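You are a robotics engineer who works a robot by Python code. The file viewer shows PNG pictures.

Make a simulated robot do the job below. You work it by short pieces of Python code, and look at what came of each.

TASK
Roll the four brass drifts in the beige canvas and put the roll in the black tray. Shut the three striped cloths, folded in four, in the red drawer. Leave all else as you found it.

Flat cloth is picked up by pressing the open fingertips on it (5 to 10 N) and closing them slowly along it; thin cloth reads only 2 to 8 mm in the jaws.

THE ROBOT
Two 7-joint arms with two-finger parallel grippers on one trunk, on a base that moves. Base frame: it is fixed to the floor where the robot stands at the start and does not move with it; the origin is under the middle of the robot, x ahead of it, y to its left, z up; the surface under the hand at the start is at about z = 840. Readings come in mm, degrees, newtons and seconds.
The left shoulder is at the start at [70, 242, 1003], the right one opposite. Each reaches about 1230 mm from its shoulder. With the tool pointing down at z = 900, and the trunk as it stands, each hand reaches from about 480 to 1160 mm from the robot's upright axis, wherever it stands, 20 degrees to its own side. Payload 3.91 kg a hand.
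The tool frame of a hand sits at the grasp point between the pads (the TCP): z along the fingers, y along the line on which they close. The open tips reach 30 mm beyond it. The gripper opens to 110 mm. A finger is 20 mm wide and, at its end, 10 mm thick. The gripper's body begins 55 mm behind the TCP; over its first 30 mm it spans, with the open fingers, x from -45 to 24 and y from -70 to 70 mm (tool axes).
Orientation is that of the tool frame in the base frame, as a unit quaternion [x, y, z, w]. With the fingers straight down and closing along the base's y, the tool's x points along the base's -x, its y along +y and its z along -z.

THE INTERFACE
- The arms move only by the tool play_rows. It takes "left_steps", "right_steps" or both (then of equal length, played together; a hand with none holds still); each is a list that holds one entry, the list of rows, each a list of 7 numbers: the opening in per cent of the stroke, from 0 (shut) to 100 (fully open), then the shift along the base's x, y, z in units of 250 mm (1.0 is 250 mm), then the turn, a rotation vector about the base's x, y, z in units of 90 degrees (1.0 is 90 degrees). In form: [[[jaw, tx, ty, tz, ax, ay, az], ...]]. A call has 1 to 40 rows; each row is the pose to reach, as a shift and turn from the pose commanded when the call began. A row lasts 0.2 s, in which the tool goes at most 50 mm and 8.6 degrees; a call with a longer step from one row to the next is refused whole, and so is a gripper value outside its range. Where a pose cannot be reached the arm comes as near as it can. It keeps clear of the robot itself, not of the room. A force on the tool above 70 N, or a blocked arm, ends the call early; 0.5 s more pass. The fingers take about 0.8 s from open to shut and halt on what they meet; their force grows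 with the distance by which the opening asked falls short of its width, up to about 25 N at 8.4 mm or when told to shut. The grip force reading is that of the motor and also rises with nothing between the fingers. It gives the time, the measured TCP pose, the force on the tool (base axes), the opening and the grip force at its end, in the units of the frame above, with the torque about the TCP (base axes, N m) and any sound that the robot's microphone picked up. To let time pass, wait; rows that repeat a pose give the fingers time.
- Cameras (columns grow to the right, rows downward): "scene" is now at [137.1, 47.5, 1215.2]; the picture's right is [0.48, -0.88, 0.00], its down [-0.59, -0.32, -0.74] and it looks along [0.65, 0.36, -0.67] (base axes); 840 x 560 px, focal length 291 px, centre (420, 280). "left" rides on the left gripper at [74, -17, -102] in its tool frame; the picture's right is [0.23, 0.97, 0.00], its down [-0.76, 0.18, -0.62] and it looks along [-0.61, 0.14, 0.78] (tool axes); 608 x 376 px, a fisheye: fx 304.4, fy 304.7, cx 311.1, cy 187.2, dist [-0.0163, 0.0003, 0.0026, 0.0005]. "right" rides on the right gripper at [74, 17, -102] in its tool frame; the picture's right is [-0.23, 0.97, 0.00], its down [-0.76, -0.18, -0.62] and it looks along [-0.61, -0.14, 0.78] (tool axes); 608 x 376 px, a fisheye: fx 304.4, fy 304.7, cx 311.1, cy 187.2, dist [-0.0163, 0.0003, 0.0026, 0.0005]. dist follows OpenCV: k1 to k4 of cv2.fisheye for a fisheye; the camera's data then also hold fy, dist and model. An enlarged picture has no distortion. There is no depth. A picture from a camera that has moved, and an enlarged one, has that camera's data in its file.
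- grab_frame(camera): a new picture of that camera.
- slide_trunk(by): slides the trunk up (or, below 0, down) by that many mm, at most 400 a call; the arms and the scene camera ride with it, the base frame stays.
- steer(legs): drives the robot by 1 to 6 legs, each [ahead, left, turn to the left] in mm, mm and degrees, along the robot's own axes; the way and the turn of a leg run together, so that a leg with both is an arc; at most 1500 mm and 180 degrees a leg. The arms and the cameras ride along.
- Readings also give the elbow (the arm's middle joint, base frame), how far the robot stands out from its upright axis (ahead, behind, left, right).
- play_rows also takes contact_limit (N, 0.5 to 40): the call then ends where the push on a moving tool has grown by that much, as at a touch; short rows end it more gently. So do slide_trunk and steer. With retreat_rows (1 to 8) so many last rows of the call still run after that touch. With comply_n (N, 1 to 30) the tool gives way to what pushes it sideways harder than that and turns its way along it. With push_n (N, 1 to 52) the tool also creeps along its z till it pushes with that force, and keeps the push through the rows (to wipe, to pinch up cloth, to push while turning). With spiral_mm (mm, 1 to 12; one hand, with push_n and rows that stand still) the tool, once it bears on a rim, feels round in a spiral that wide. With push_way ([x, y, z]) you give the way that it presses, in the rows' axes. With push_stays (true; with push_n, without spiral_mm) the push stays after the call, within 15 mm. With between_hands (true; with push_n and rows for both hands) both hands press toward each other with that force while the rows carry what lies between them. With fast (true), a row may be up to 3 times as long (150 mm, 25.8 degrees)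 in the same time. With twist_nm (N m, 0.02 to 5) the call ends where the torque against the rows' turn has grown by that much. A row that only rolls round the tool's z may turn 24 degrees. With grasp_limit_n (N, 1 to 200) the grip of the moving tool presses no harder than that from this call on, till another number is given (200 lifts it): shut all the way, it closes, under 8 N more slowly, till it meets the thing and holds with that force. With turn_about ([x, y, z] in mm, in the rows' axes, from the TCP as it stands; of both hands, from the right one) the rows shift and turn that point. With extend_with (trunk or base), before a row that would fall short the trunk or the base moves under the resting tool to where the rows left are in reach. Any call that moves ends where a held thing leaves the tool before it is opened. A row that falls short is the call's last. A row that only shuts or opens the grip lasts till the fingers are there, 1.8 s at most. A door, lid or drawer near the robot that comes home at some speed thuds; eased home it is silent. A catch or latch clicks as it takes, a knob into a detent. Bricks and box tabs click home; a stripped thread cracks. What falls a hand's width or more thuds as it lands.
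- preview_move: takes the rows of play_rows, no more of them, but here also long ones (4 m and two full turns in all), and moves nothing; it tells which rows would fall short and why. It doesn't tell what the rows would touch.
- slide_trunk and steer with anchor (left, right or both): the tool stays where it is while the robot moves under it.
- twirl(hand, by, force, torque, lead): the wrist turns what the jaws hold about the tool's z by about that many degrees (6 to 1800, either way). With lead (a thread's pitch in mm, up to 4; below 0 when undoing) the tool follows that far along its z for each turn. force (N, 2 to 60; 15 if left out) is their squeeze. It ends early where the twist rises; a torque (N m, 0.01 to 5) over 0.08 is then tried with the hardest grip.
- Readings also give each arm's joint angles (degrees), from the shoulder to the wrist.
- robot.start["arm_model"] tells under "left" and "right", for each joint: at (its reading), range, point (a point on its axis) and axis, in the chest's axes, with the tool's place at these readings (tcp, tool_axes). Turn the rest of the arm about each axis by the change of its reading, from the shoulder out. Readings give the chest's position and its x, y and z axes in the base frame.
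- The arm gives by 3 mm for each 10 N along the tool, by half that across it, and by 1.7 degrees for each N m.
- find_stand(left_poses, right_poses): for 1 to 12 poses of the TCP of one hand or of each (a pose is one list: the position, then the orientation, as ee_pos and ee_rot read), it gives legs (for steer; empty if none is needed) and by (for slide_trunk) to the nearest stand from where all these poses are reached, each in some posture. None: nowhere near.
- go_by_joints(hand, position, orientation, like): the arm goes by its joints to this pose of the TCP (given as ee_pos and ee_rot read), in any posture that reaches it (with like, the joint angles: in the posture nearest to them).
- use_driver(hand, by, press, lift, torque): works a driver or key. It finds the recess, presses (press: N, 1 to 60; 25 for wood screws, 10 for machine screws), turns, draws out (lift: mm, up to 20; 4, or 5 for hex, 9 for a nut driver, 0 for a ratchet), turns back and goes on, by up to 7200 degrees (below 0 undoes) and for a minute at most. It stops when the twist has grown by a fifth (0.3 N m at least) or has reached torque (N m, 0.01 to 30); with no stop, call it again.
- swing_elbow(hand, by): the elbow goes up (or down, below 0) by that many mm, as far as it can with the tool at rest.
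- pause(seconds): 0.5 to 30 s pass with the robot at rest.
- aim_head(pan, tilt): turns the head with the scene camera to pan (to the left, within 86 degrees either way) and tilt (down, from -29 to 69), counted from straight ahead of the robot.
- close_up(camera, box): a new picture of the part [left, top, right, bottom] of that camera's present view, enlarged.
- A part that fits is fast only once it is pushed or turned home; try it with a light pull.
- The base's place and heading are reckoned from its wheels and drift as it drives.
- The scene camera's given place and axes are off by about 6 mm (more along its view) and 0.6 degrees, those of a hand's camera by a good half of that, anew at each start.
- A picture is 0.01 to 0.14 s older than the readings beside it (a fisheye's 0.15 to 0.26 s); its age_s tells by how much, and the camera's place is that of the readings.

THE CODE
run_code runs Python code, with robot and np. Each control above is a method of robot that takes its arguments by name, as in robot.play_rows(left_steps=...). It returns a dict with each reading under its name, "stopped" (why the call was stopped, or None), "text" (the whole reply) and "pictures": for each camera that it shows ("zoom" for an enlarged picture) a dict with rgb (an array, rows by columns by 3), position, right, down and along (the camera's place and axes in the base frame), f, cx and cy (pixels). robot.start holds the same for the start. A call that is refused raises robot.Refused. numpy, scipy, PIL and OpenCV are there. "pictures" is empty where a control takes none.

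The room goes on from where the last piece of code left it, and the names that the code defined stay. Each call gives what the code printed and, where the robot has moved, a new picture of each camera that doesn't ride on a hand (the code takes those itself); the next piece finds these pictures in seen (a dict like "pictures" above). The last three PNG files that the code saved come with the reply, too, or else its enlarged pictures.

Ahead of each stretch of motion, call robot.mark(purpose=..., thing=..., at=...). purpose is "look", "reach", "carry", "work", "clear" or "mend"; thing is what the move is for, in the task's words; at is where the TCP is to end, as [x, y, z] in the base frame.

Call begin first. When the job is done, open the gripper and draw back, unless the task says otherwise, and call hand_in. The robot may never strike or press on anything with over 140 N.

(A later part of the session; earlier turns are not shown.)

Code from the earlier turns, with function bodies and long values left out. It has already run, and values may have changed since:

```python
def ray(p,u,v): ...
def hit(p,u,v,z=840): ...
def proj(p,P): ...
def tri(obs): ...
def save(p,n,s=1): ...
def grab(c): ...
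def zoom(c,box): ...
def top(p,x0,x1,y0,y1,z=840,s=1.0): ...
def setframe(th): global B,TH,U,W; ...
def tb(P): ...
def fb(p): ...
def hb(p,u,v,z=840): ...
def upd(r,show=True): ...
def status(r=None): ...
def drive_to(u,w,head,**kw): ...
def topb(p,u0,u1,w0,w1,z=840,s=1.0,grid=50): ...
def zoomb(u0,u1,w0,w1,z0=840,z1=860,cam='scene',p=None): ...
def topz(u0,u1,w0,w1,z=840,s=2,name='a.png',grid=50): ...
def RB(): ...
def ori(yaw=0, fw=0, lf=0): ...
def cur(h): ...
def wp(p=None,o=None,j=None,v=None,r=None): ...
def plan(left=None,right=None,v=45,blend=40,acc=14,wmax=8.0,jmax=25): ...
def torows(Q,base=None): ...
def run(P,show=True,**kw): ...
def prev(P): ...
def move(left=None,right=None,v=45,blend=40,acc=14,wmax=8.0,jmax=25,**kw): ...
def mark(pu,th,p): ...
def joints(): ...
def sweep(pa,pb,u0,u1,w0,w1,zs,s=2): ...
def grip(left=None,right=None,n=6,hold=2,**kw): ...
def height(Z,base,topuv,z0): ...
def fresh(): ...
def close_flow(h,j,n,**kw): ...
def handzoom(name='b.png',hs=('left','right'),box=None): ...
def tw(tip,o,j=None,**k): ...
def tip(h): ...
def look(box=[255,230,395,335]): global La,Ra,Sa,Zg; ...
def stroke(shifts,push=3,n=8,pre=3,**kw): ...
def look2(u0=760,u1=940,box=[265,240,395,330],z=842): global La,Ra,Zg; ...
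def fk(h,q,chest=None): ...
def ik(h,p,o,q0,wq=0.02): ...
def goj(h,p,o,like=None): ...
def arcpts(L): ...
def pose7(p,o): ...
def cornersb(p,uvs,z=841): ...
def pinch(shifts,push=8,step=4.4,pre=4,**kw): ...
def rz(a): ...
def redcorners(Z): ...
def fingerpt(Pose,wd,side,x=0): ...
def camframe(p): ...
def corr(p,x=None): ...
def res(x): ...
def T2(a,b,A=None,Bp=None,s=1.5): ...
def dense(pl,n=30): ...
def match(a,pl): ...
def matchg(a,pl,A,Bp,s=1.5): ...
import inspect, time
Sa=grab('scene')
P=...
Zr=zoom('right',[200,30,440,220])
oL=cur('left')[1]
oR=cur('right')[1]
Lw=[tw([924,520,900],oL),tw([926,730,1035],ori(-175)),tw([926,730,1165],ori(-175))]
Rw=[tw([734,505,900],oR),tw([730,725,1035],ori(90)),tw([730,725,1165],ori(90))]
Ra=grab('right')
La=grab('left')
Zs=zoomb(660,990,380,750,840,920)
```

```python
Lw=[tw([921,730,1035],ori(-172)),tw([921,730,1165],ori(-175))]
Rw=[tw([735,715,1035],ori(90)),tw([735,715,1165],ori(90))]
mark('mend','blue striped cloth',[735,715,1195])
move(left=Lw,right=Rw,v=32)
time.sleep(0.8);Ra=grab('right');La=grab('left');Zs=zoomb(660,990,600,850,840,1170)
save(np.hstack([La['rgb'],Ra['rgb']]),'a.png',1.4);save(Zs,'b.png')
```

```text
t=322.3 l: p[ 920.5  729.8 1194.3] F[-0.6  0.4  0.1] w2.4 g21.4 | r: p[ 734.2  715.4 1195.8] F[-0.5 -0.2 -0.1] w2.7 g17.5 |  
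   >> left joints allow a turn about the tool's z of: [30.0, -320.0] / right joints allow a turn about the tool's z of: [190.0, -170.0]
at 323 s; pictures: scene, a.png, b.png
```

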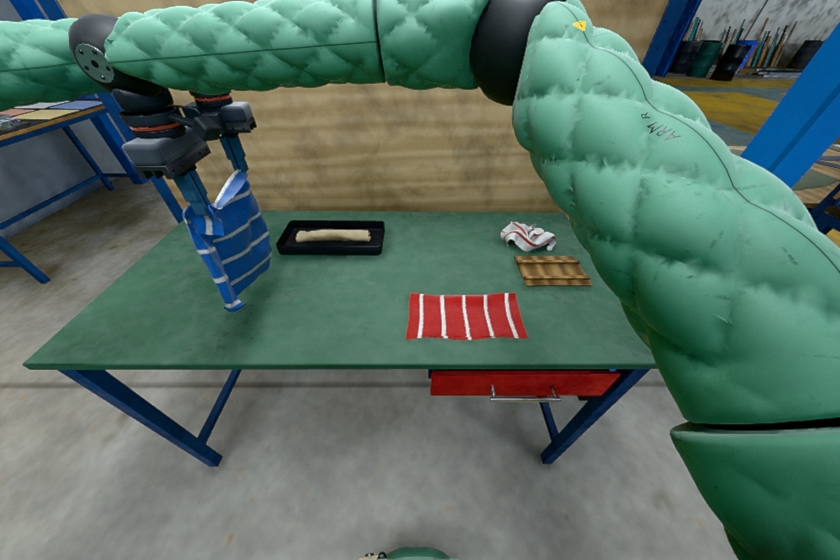

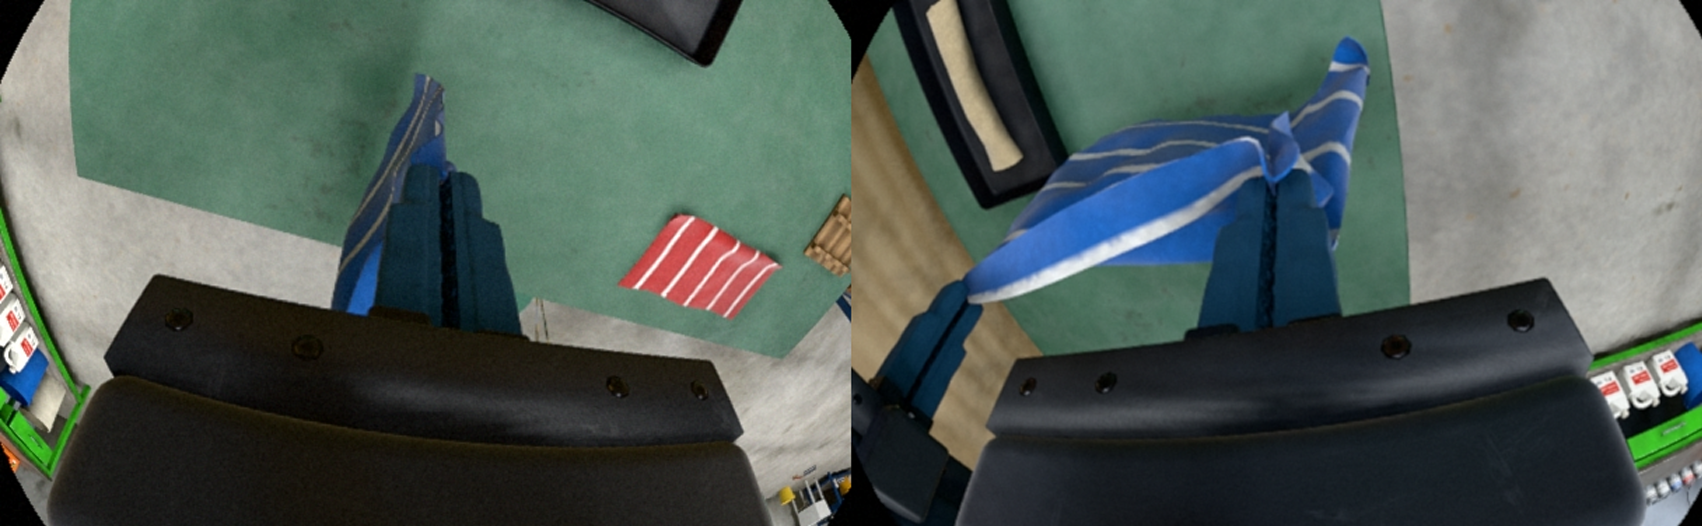

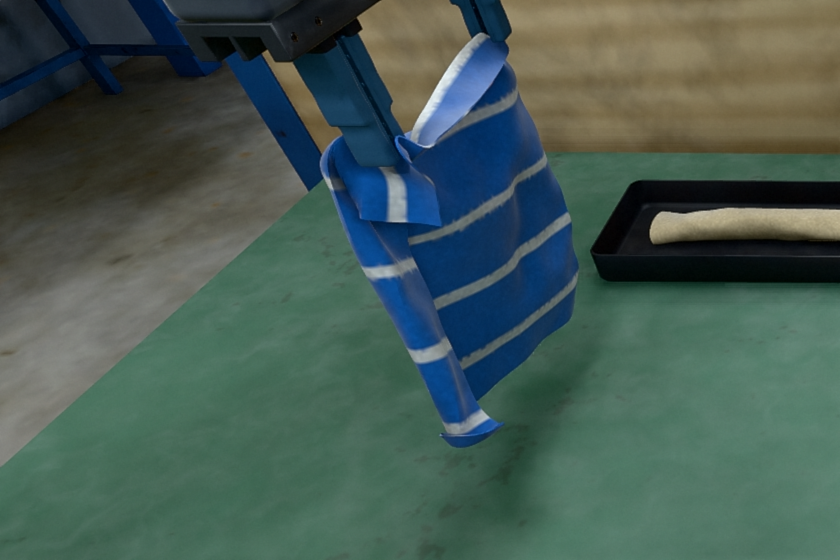

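```python
Zr=zoom('right',[240,10,420,190]);save(Zr,'a.png')
Zs2=zoomb(660,760,640,760,840,1000);save(Zs2,'b.png')
save(Ra,'c.png',2)
```

```text
at 323 s; pictures: a.png, b.png, c.png
```

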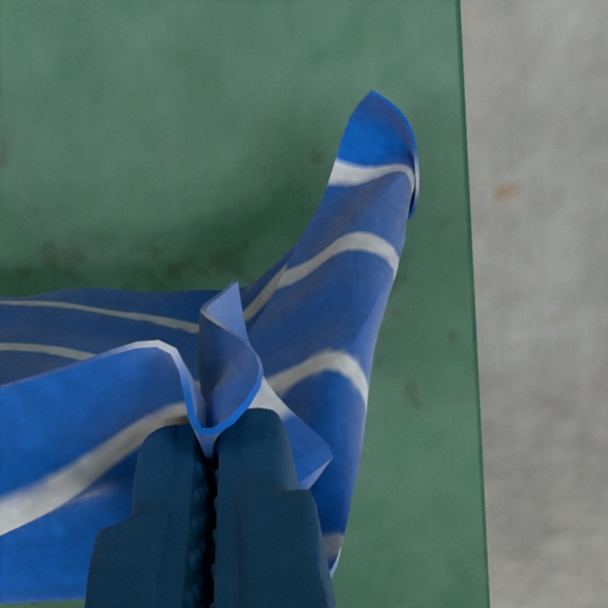

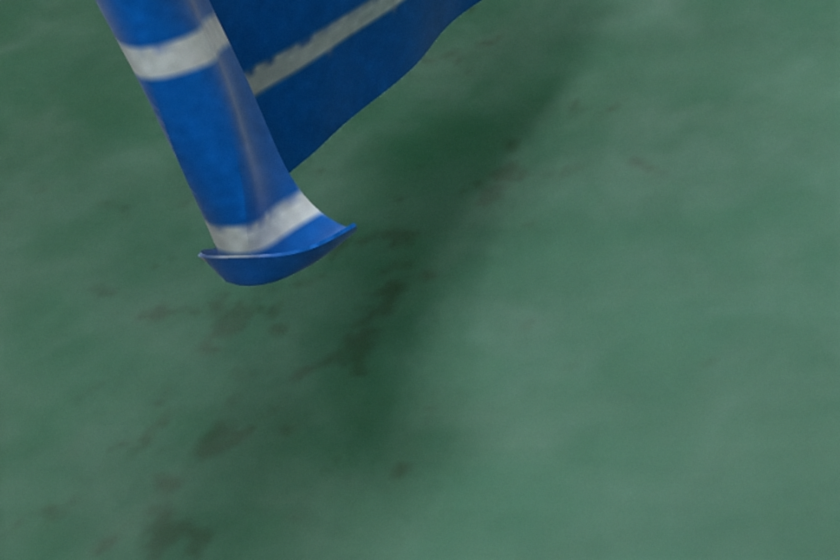

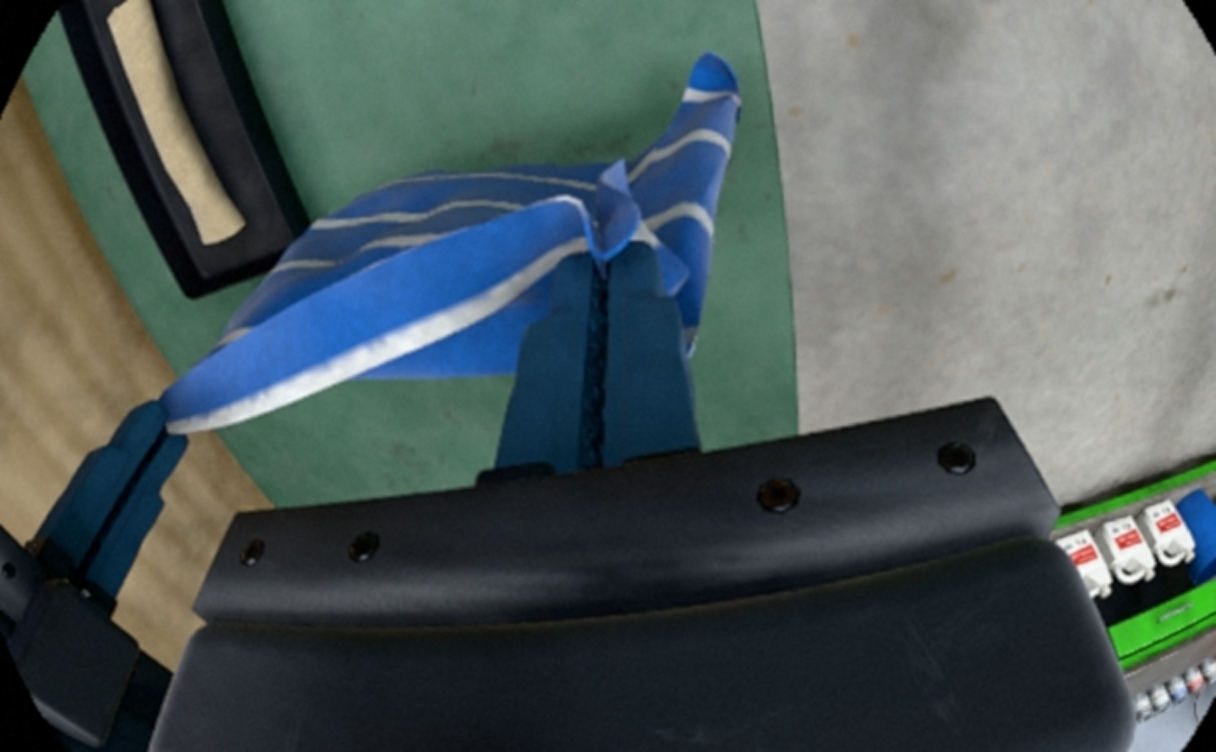

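```python
cs=corr(Zs2);c1=corr(Zs)
for a,b in [((372,92),(357,226)),((412,215),(198,255)),((336,165),(303,192))]:
    P,e=tri([(Zr,*a),(cs,*b)]);print(tb(P),e)
P,e=tri([(Zr,238,283),(c1,439,224)]);print(tb(P),e)
P,e=tri([(Zr,332,457),(c1,360,220)]);print(tb(P),e)
Zl=zoom('left',[230,30,370,170]);save(Zl,'a.png')
print(tb(Ra['position']),tb(Sa['position']))
```

```text
[684.1 693.4 980.8] [0.07478880253760392, 0.07478880253782737]
[674.6 734.9 979.2] [0.8205221707633881, 0.8205221707632873]
[697.9 713.1 981.5] [1.4268629869462734, 1.4268629869462883]
[ 729.   698.5 1122.2] [0.6711482161599557, 0.6711482161599902]
[ 716.6  736.3 1133.2] [0.9408267335825405, 0.9408267335825501]
[ 716.6  641.8 1298.5] [ 258.8  335.1 1433.8]
at 323 s; pictures: a.png
```

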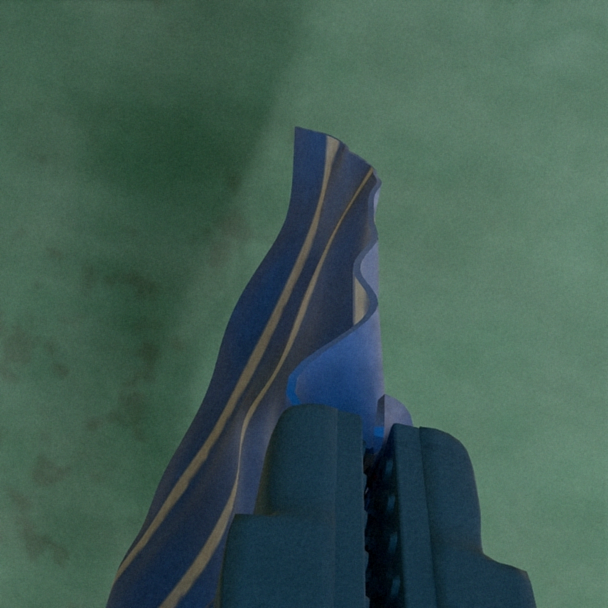

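```python
pts=[(-20,785,1128),(-15,700,1030),(-8,590,935),(0,490,890),(34,445,850)]
Lw=[tw([921+du,w,z],ori(-173)) for du,w,z in pts]
Rw=[tw([735+du,w+(-5 if i==0 else 5),z],ori(90)) for i,(du,w,z) in enumerate(pts)]
for x in Lw[3:]+Rw[3:]: x['v']=18
P=plan(Lw,Rw,v=26,blend=35);prev(P)
mark('carry','blue striped cloth',[769,450,880])
run(P)
time.sleep(0.8);Ra=grab('right');La=grab('left');Zs=zoomb(640,1000,380,780,840,880)
save(np.hstack([La['rgb'],Ra['rgb']]),'a.png',1.4);save(Zs,'b.png')
```

```text
25 rows: every row is in reach
t=329.2 l: p[955.8 446.4 879.1] F[-0.9 -0.3  0.7] w2.5 g21.6 | r: p[769.3 450.3 879.9] F[-0.5 -0.2  0.1] w2.7 g17.9 |  
   >> left joints allow a turn about the tool's z of: [50.0, -290.0] / right joints allow a turn about the tool's z of: [190.0, -160.0]
at 330 s; pictures: scene, a.png, b.png
```

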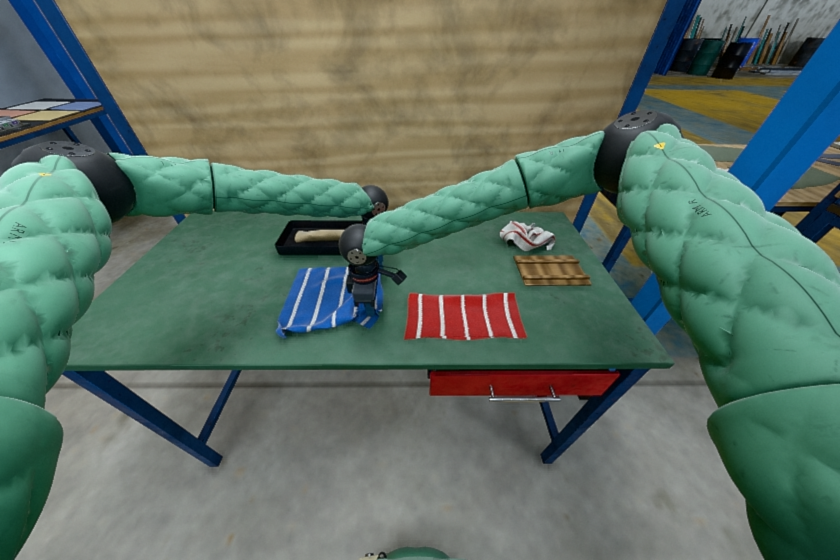

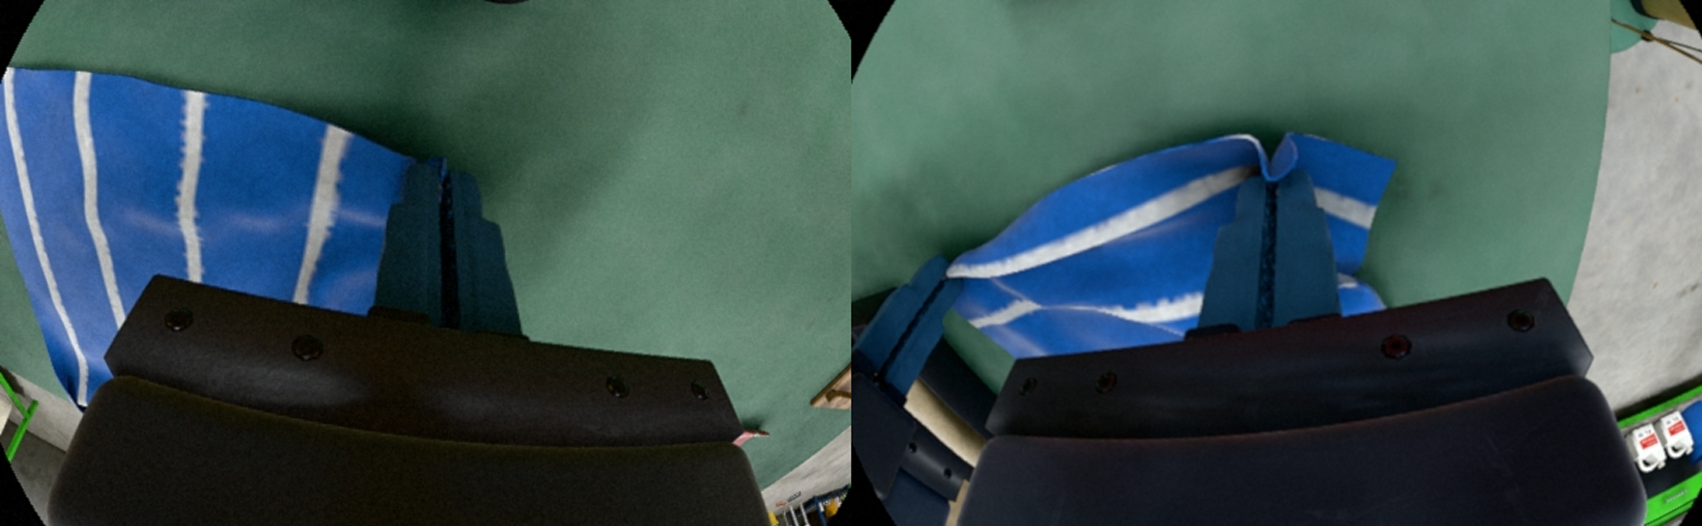

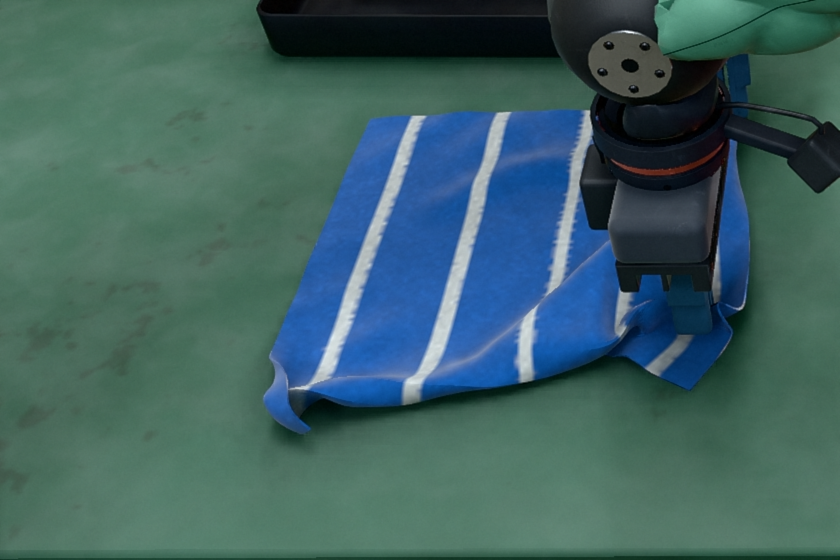

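```python
save(np.hstack([topb(corr(Zs),660,1020,390,760,843,2,50),topb(La,660,1020,390,760,843,2,50)]),'a.png')
save(topb(Ra,660,1020,390,760,843,2,50),'b.png')
```

```text
at 330 s; pictures: a.png, b.png
```

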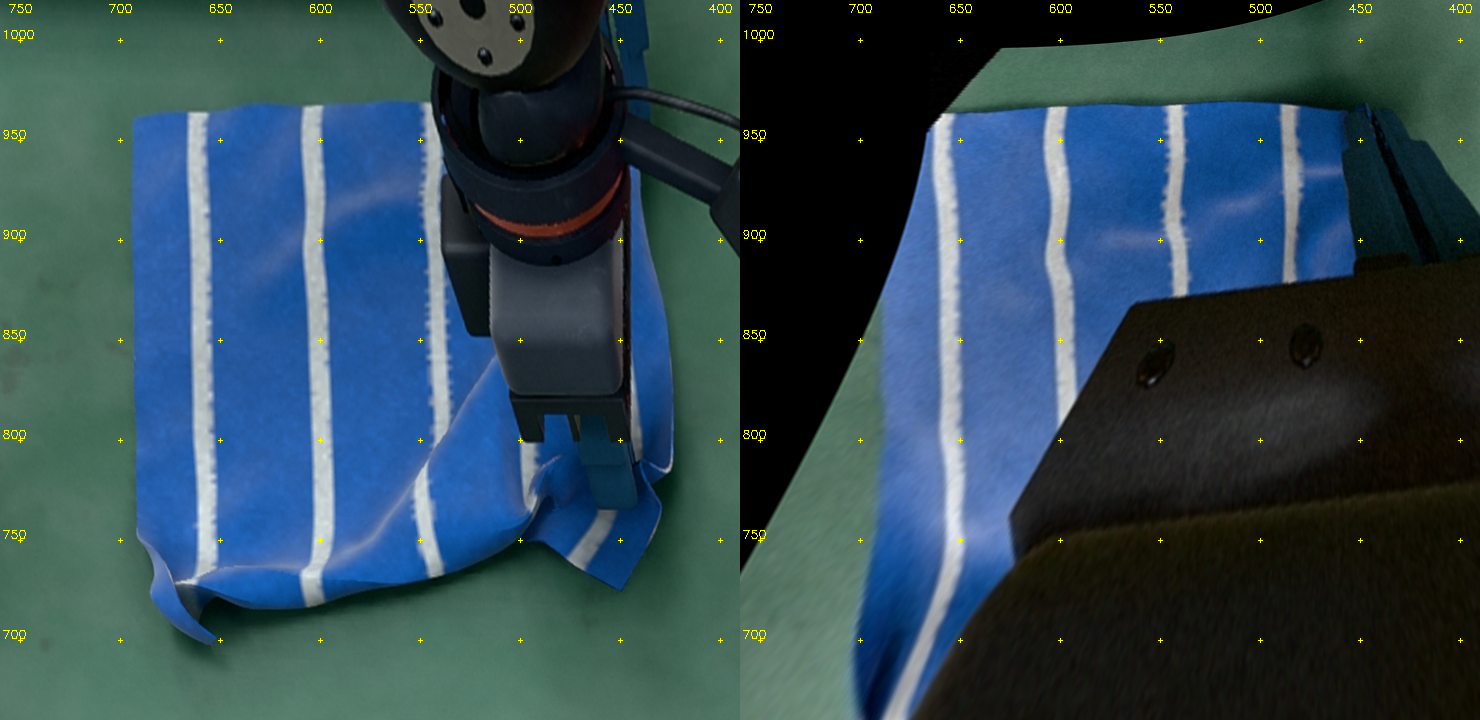

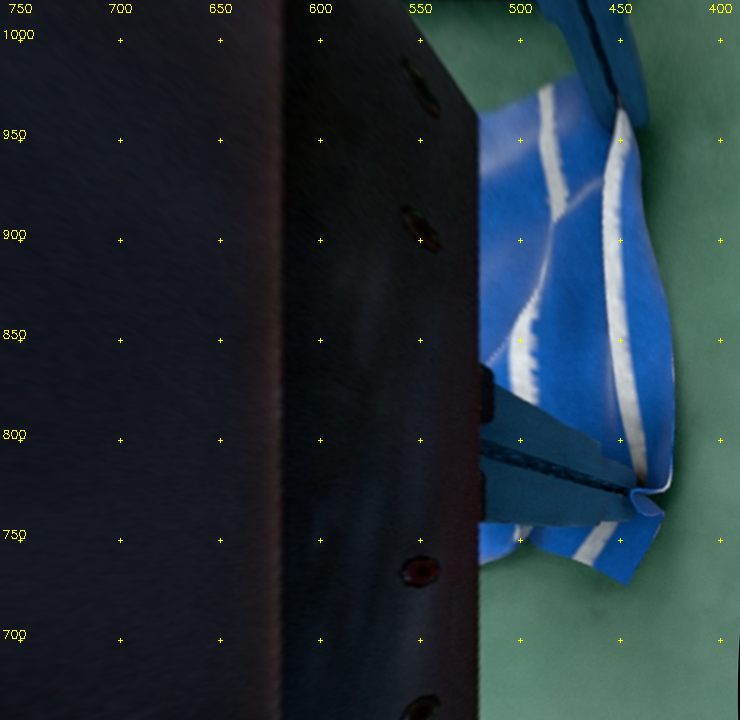

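```python
mark('clear','blue striped cloth',[745,440,875])
move(left=[wp([955.8,438,874.0],None,0,r=0),wp([955.8,423,873.5],None,32)],
     right=[wp([768,442,874.8],None,0,r=0),wp([742,438,874.0],None,52)],v=10,jmax=9)
mark('reach','blue striped cloth',[817,425,905])
P=plan(left=[wp([955,423,925],ori(-173),34),wp([900,600,935],ori(-125),38),wp([817,668,908],ori(-90),38)],
       right=[wp([742,438,920],None,50),wp([790,425,925],None,38),wp([817,425,912],None,38)],v=40,blend=25)
prev(P);run(P)
time.sleep(0.6);Ra=grab('right');La=grab('left');Zs=zoomb(640,1000,380,780,840,880)
save(np.hstack([La['rgb'],Ra['rgb']]),'a.png',1.4);save(Zs,'b.png')
save(np.hstack([topb(La,640,1000,520,760,842,2,50),topb(Ra,640,1000,360,600,842,2,50),topb(corr(Zs),640,1000,360,760,842,2,50)]),'c.png')
```

```text
t=332.4 l: p[955.5 422.3 874.4] F[ 0.  -0.4  0.3] w31.4 g0.1 | r: p[742.6 437.5 873.7] F[-0.4 -0.   0.2] w50.7 g0.0 |  
   >> left joints allow a turn about the tool's z of: [50.0, -290.0] / right joints allow a turn about the tool's z of: [170.0, -170.0]
15 rows: every row is in reach
t=335.8 l: p[817.2 667.9 907.5] F[-0.2 -0.2 -0.3] w37.4 g0.0 | r: p[816.  425.2 912.1] F[-0.7 -0.2  0. ] w38.6 g0.0 |  
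   >> left joints allow a turn about the tool's z of: [130.0, -210.0] / right joints allow a turn about the tool's z of: [200.0, -160.0]
at 336 s; pictures: scene, a.png, b.png, c.png
```

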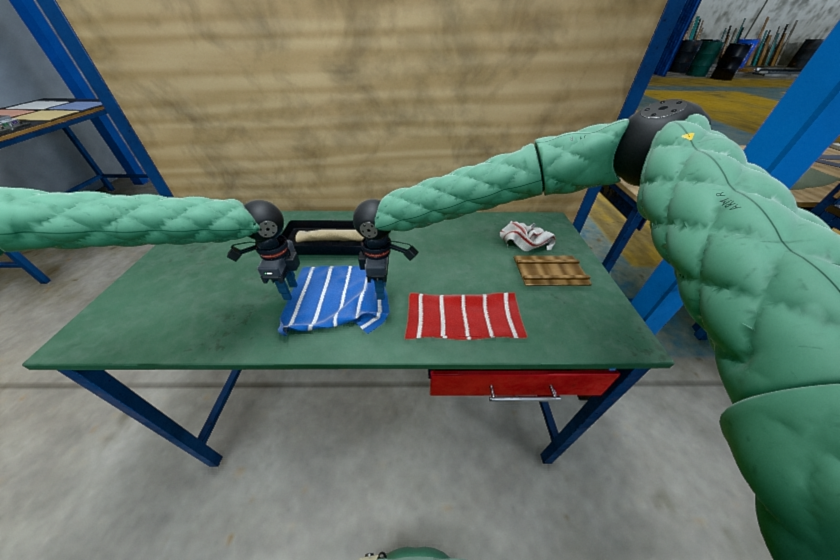

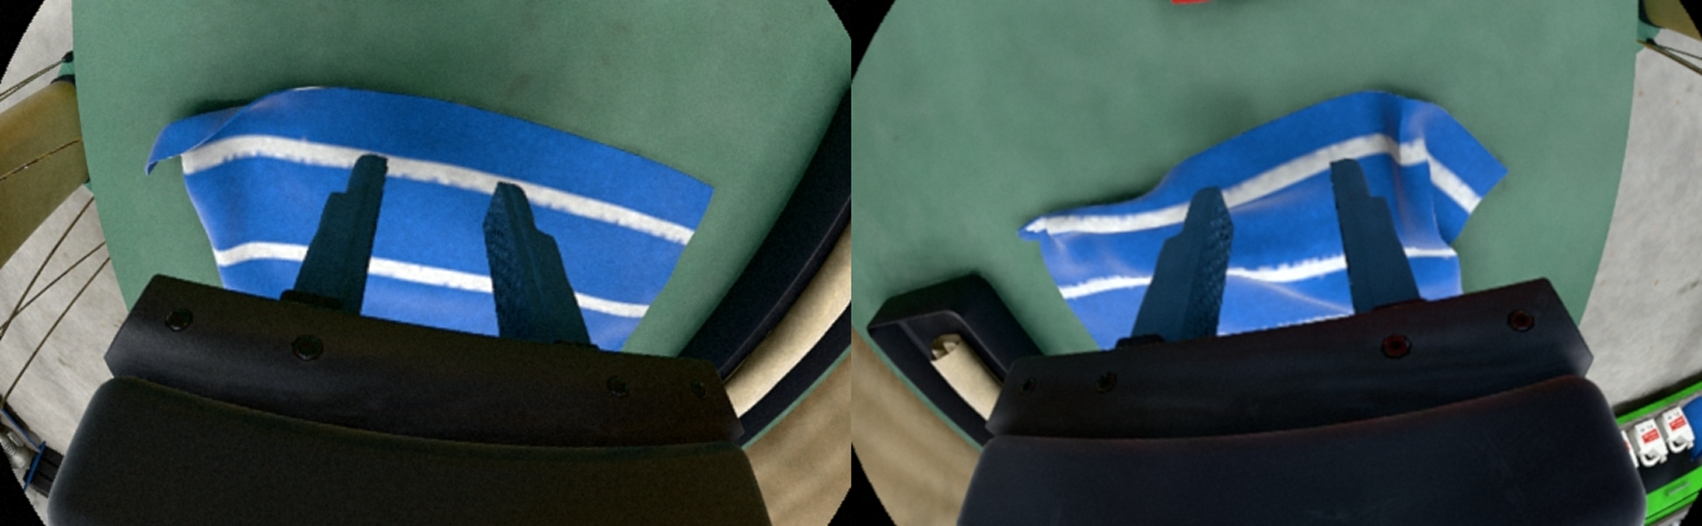

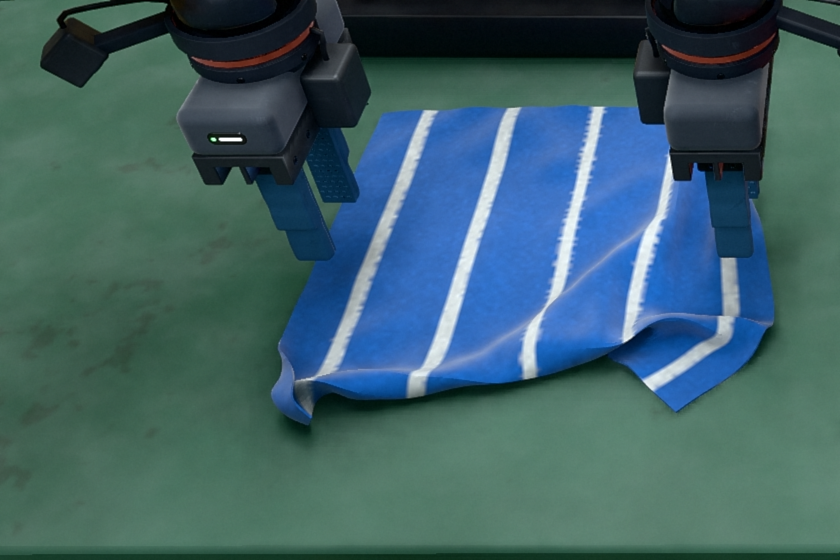

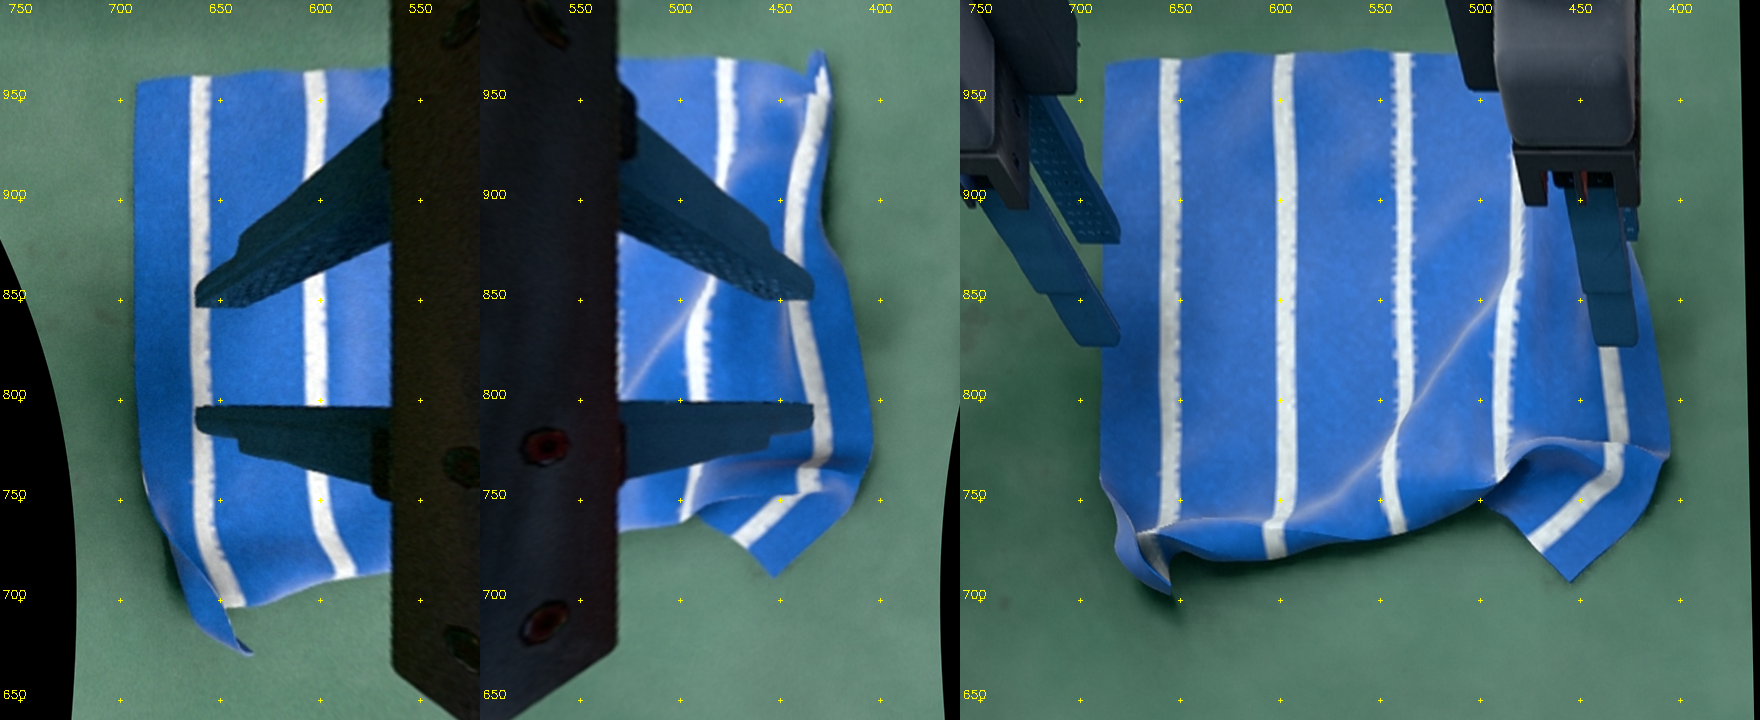

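```python
mark('reach','blue striped cloth',[820,433,872])
move(left=[wp([813,667,874],ori(-91.5),38)],right=[wp([820,433,874],ori(88.5),38)],v=14)
mark('work','blue striped cloth',[820,433,871])
pinch({'left':[0,0,0],'right':[0,0,0]},push=8)
fresh();handzoom('a.png')
```

```text
t=336.9 l: p[813.  666.9 874.4] F[-0.5 -0.4  0. ] w37.4 g0.1 | r: p[820.5 433.  873.7] F[-0.5 -0.1  0.2] w38.6 g0.1 |  
   >> left joints allow a turn about the tool's z of: [130.0, -210.0] / right joints allow a turn about the tool's z of: [180.0, -160.0]
t=342.1 l: p[813.  666.4 871. ] F[-1.   0.4  9.4] w2.0 g25.3 | r: p[821.  433.7 871.9] F[-0.8  0.1  7.9] w2.0 g21.9 |  
   >> left joints allow a turn about the tool's z of: [130.0, -210.0] / right joints allow a turn about the tool's z of: [180.0, -160.0]
at 342 s; pictures: scene, a.png
```

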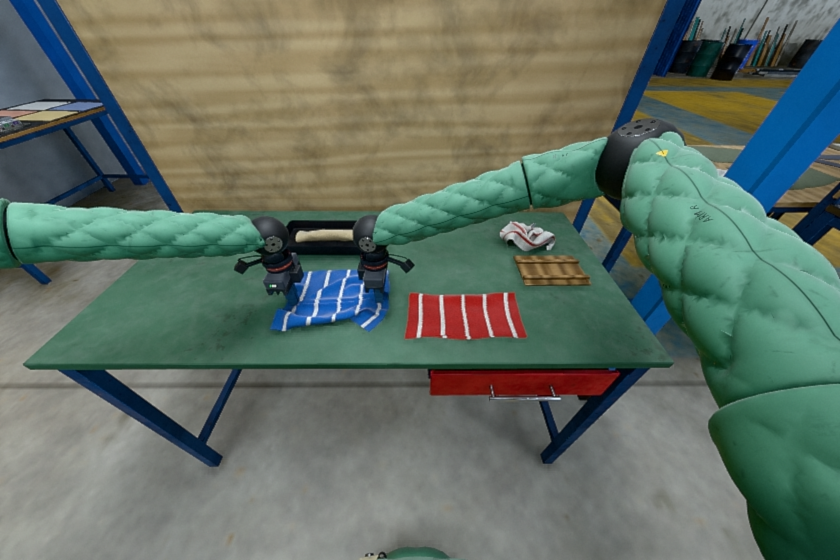

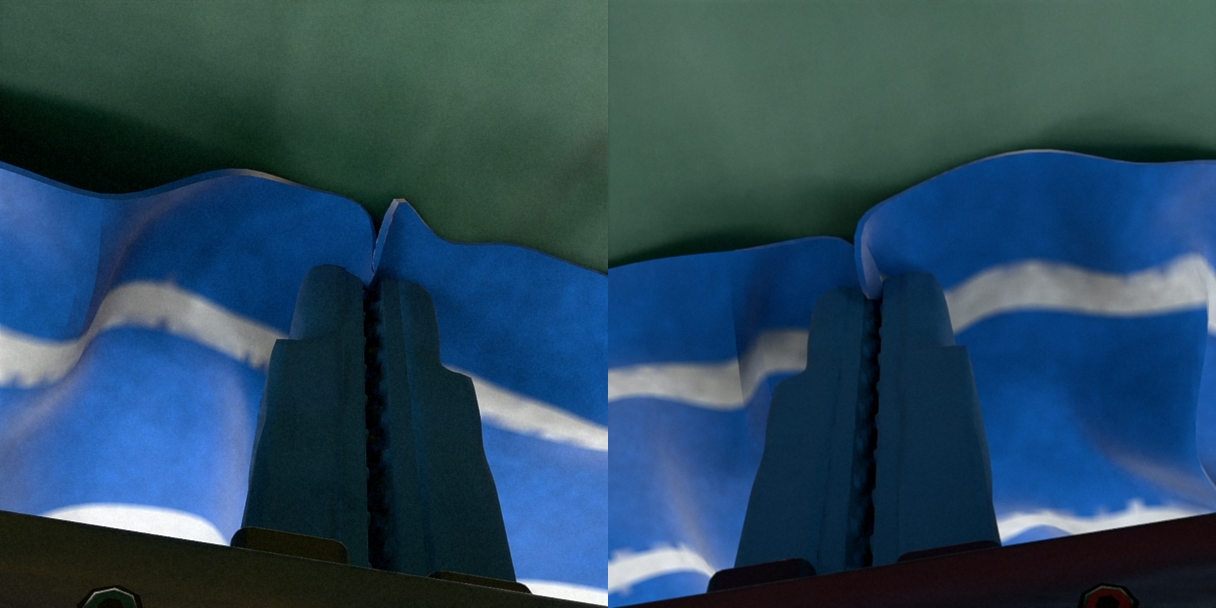

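```python
mark('work','blue striped cloth',[712,430,1040])
move(left=[tw([814,669,960],ori(-91)),tw([790,670,1015],ori(-90)),tw([712,670,1010],ori(-90))],
     right=[tw([819,432,960],ori(89)),tw([790,431,1015],ori(90)),tw([712,431,1010],ori(90))],v=26,blend=35)
time.sleep(0.8);Ra=grab('right');La=grab('left');Zs=zoomb(680,740,370,730,840,1030)
save(np.hstack([La['rgb'],Ra['rgb']]),'a.png',1.4);save(Zs,'b.png')
```

```text
t=345.0 l: p[ 712.   669.9 1038.1] F[-0.2 -3.7 -0.3] w2.0 g25.2 | r: p[ 711.6  431.1 1037.4] F[-0.5  3.7  0.4] w1.8 g21.3 |  
   >> left joints allow a turn about the tool's z of: [130.0, -200.0] / right joints allow a turn about the tool's z of: [210.0, -170.0]
at 346 s; pictures: scene, a.png, b.png
```

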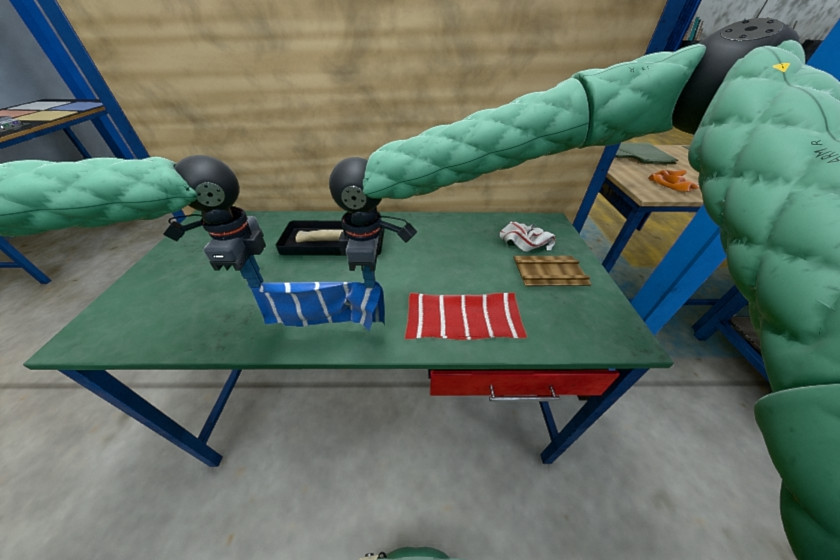

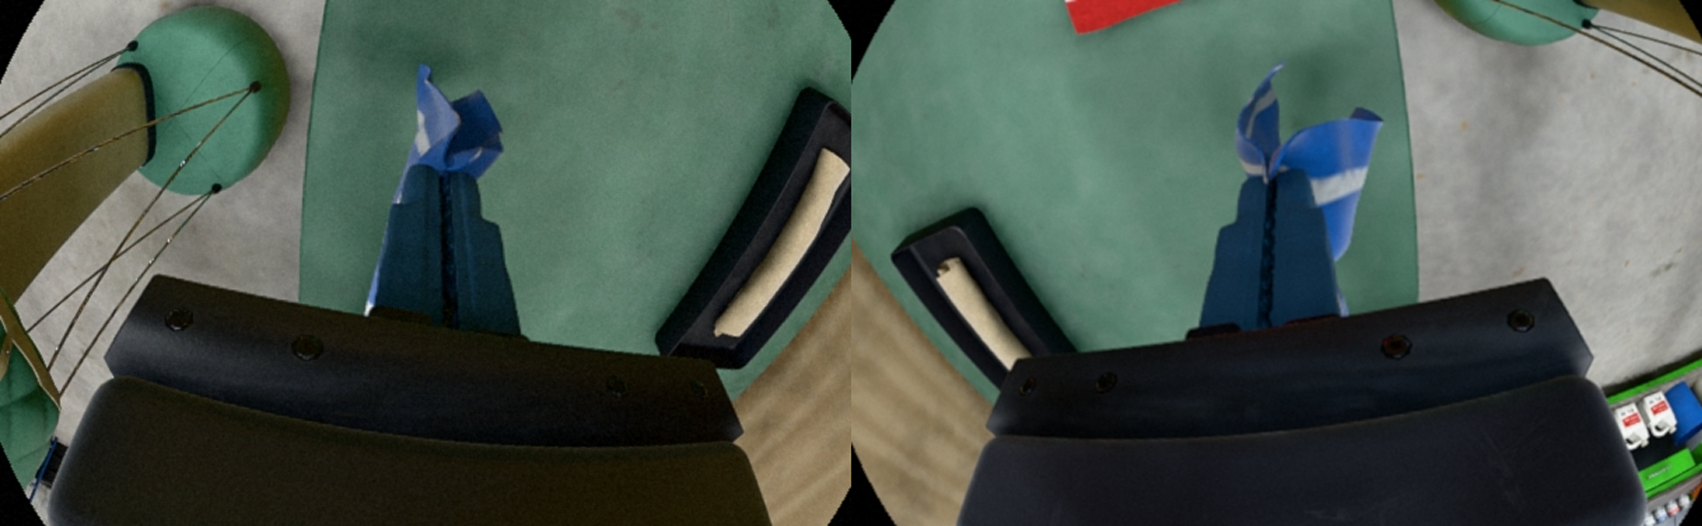

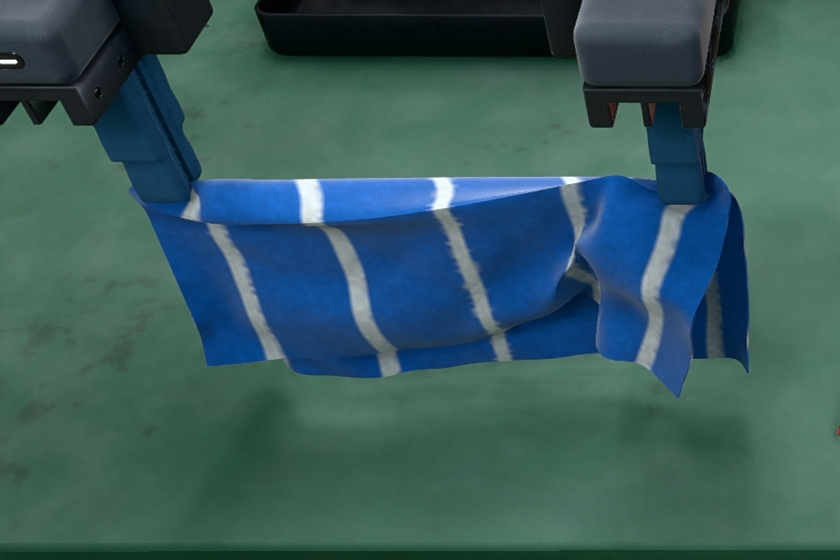

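```python
Z1=zoomb(680,740,400,580,870,1020);save(Z1,'a.png')
handzoom('b.png',box=None)
Zr=zoom('right',[250,30,400,200]);Zl=zoom('left',[240,30,390,200]);save(np.hstack([Zl['rgb'],Zr['rgb']]),'b.png')
```

```text
at 347 s; pictures: a.png, b.png
```

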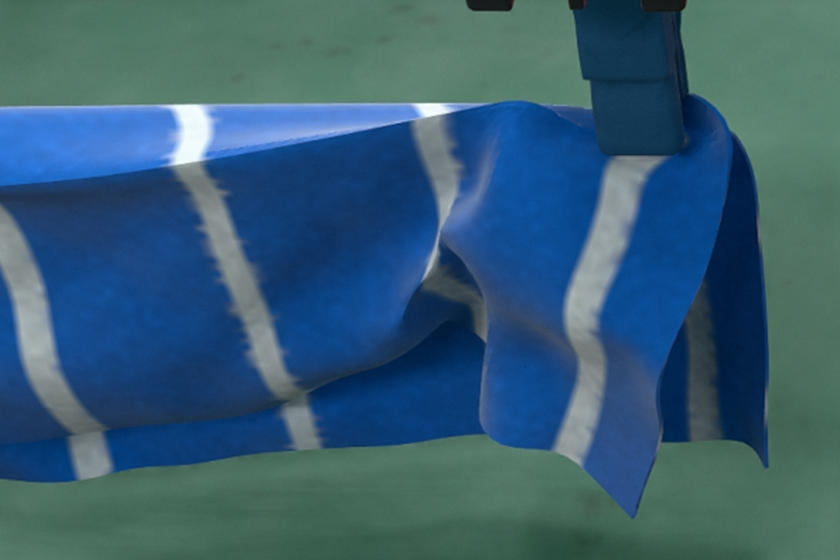

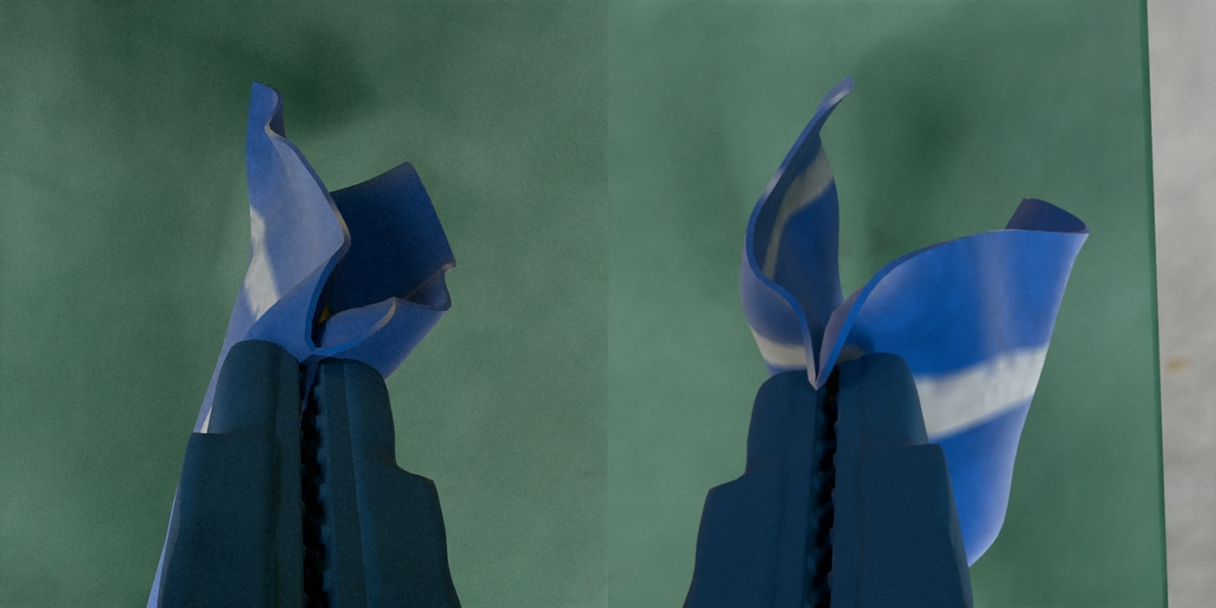

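```python
def rows_of(seq,j=0):
    return [[[float(j)]+[float(x) for x in fb(np.array(s,float))/250]+[0,0,0] for s in seq]]
zs=[25,75,140,10,150,10,110,60,20,5,5]
dw=[2,4,5,5,5,5,5,4,3,2,2]
mark('mend','blue striped cloth',[712,433,1045])
r=upd(robot.play_rows(left_steps=rows_of([[0,-d,z] for z,d in zip(zs,dw)]),right_steps=rows_of([[0,d,z] for z,d in zip(zs,dw)]),fast=True))
time.sleep(1.0);Ra=grab('right');La=grab('left');Zs=zoomb(680,740,370,730,840,1030)
save(np.hstack([La['rgb'],Ra['rgb']]),'a.png',1.4);save(Zs,'b.png')
```

```text
t=349.8 l: p[ 710.5  667.9 1042.5] F[-0.3 -1.5  0.1] w2.0 g25.0 | r: p[ 710.5  432.6 1042.6] F[-0.8  1.4  0.2] w1.8 g21.6 |  
   >> left joints allow a turn about the tool's z of: [130.0, -200.0] / right joints allow a turn about the tool's z of: [210.0, -170.0]
at 351 s; pictures: scene, a.png, b.png
```

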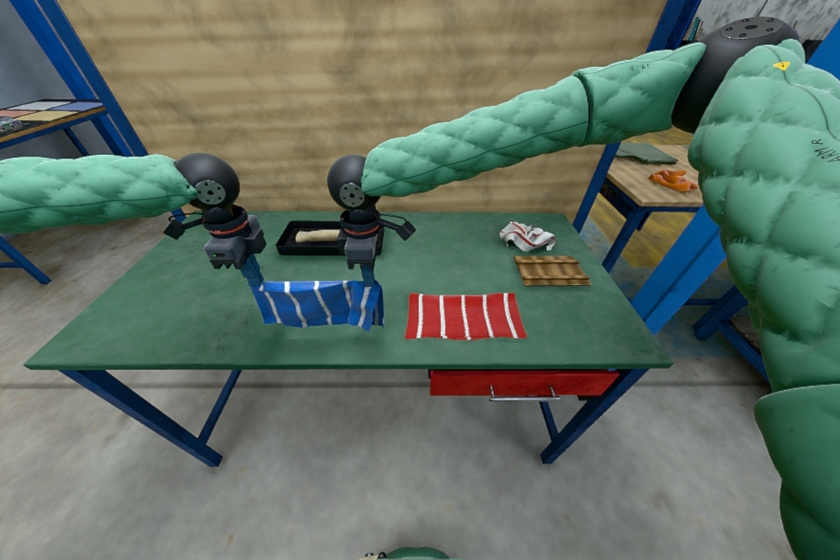

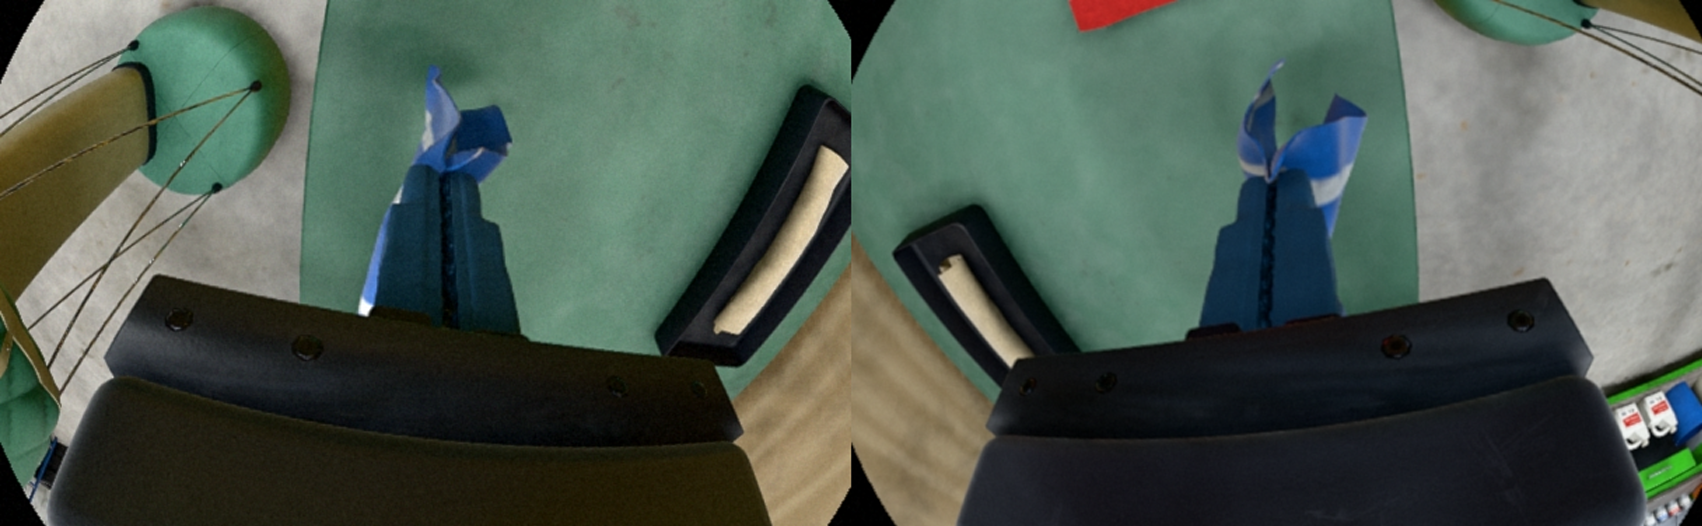

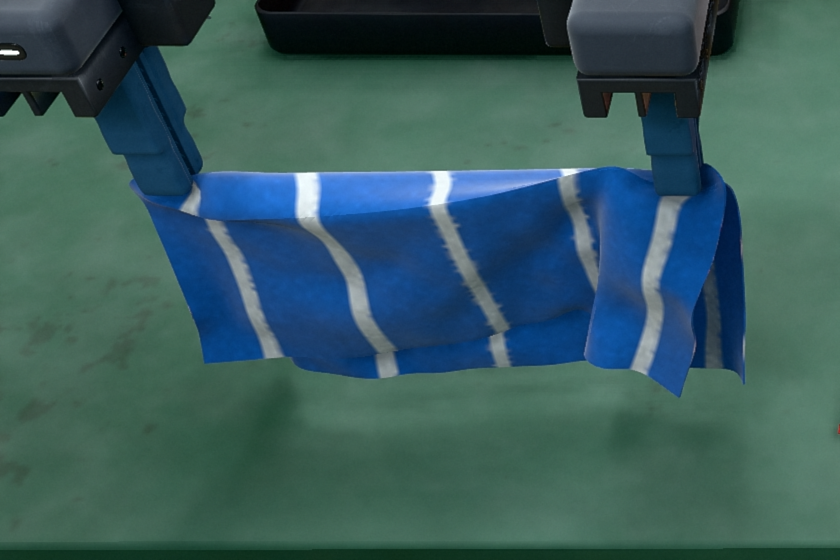

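```python
Z1=zoomb(690,730,440,640,870,950);save(Z1,'a.png')
Zr=zoom('right',[250,30,400,200]);Zl=zoom('left',[240,30,390,200]);save(np.hstack([Zl['rgb'],Zr['rgb']]),'b.png')
```

```text
at 353 s; pictures: a.png, b.png
```

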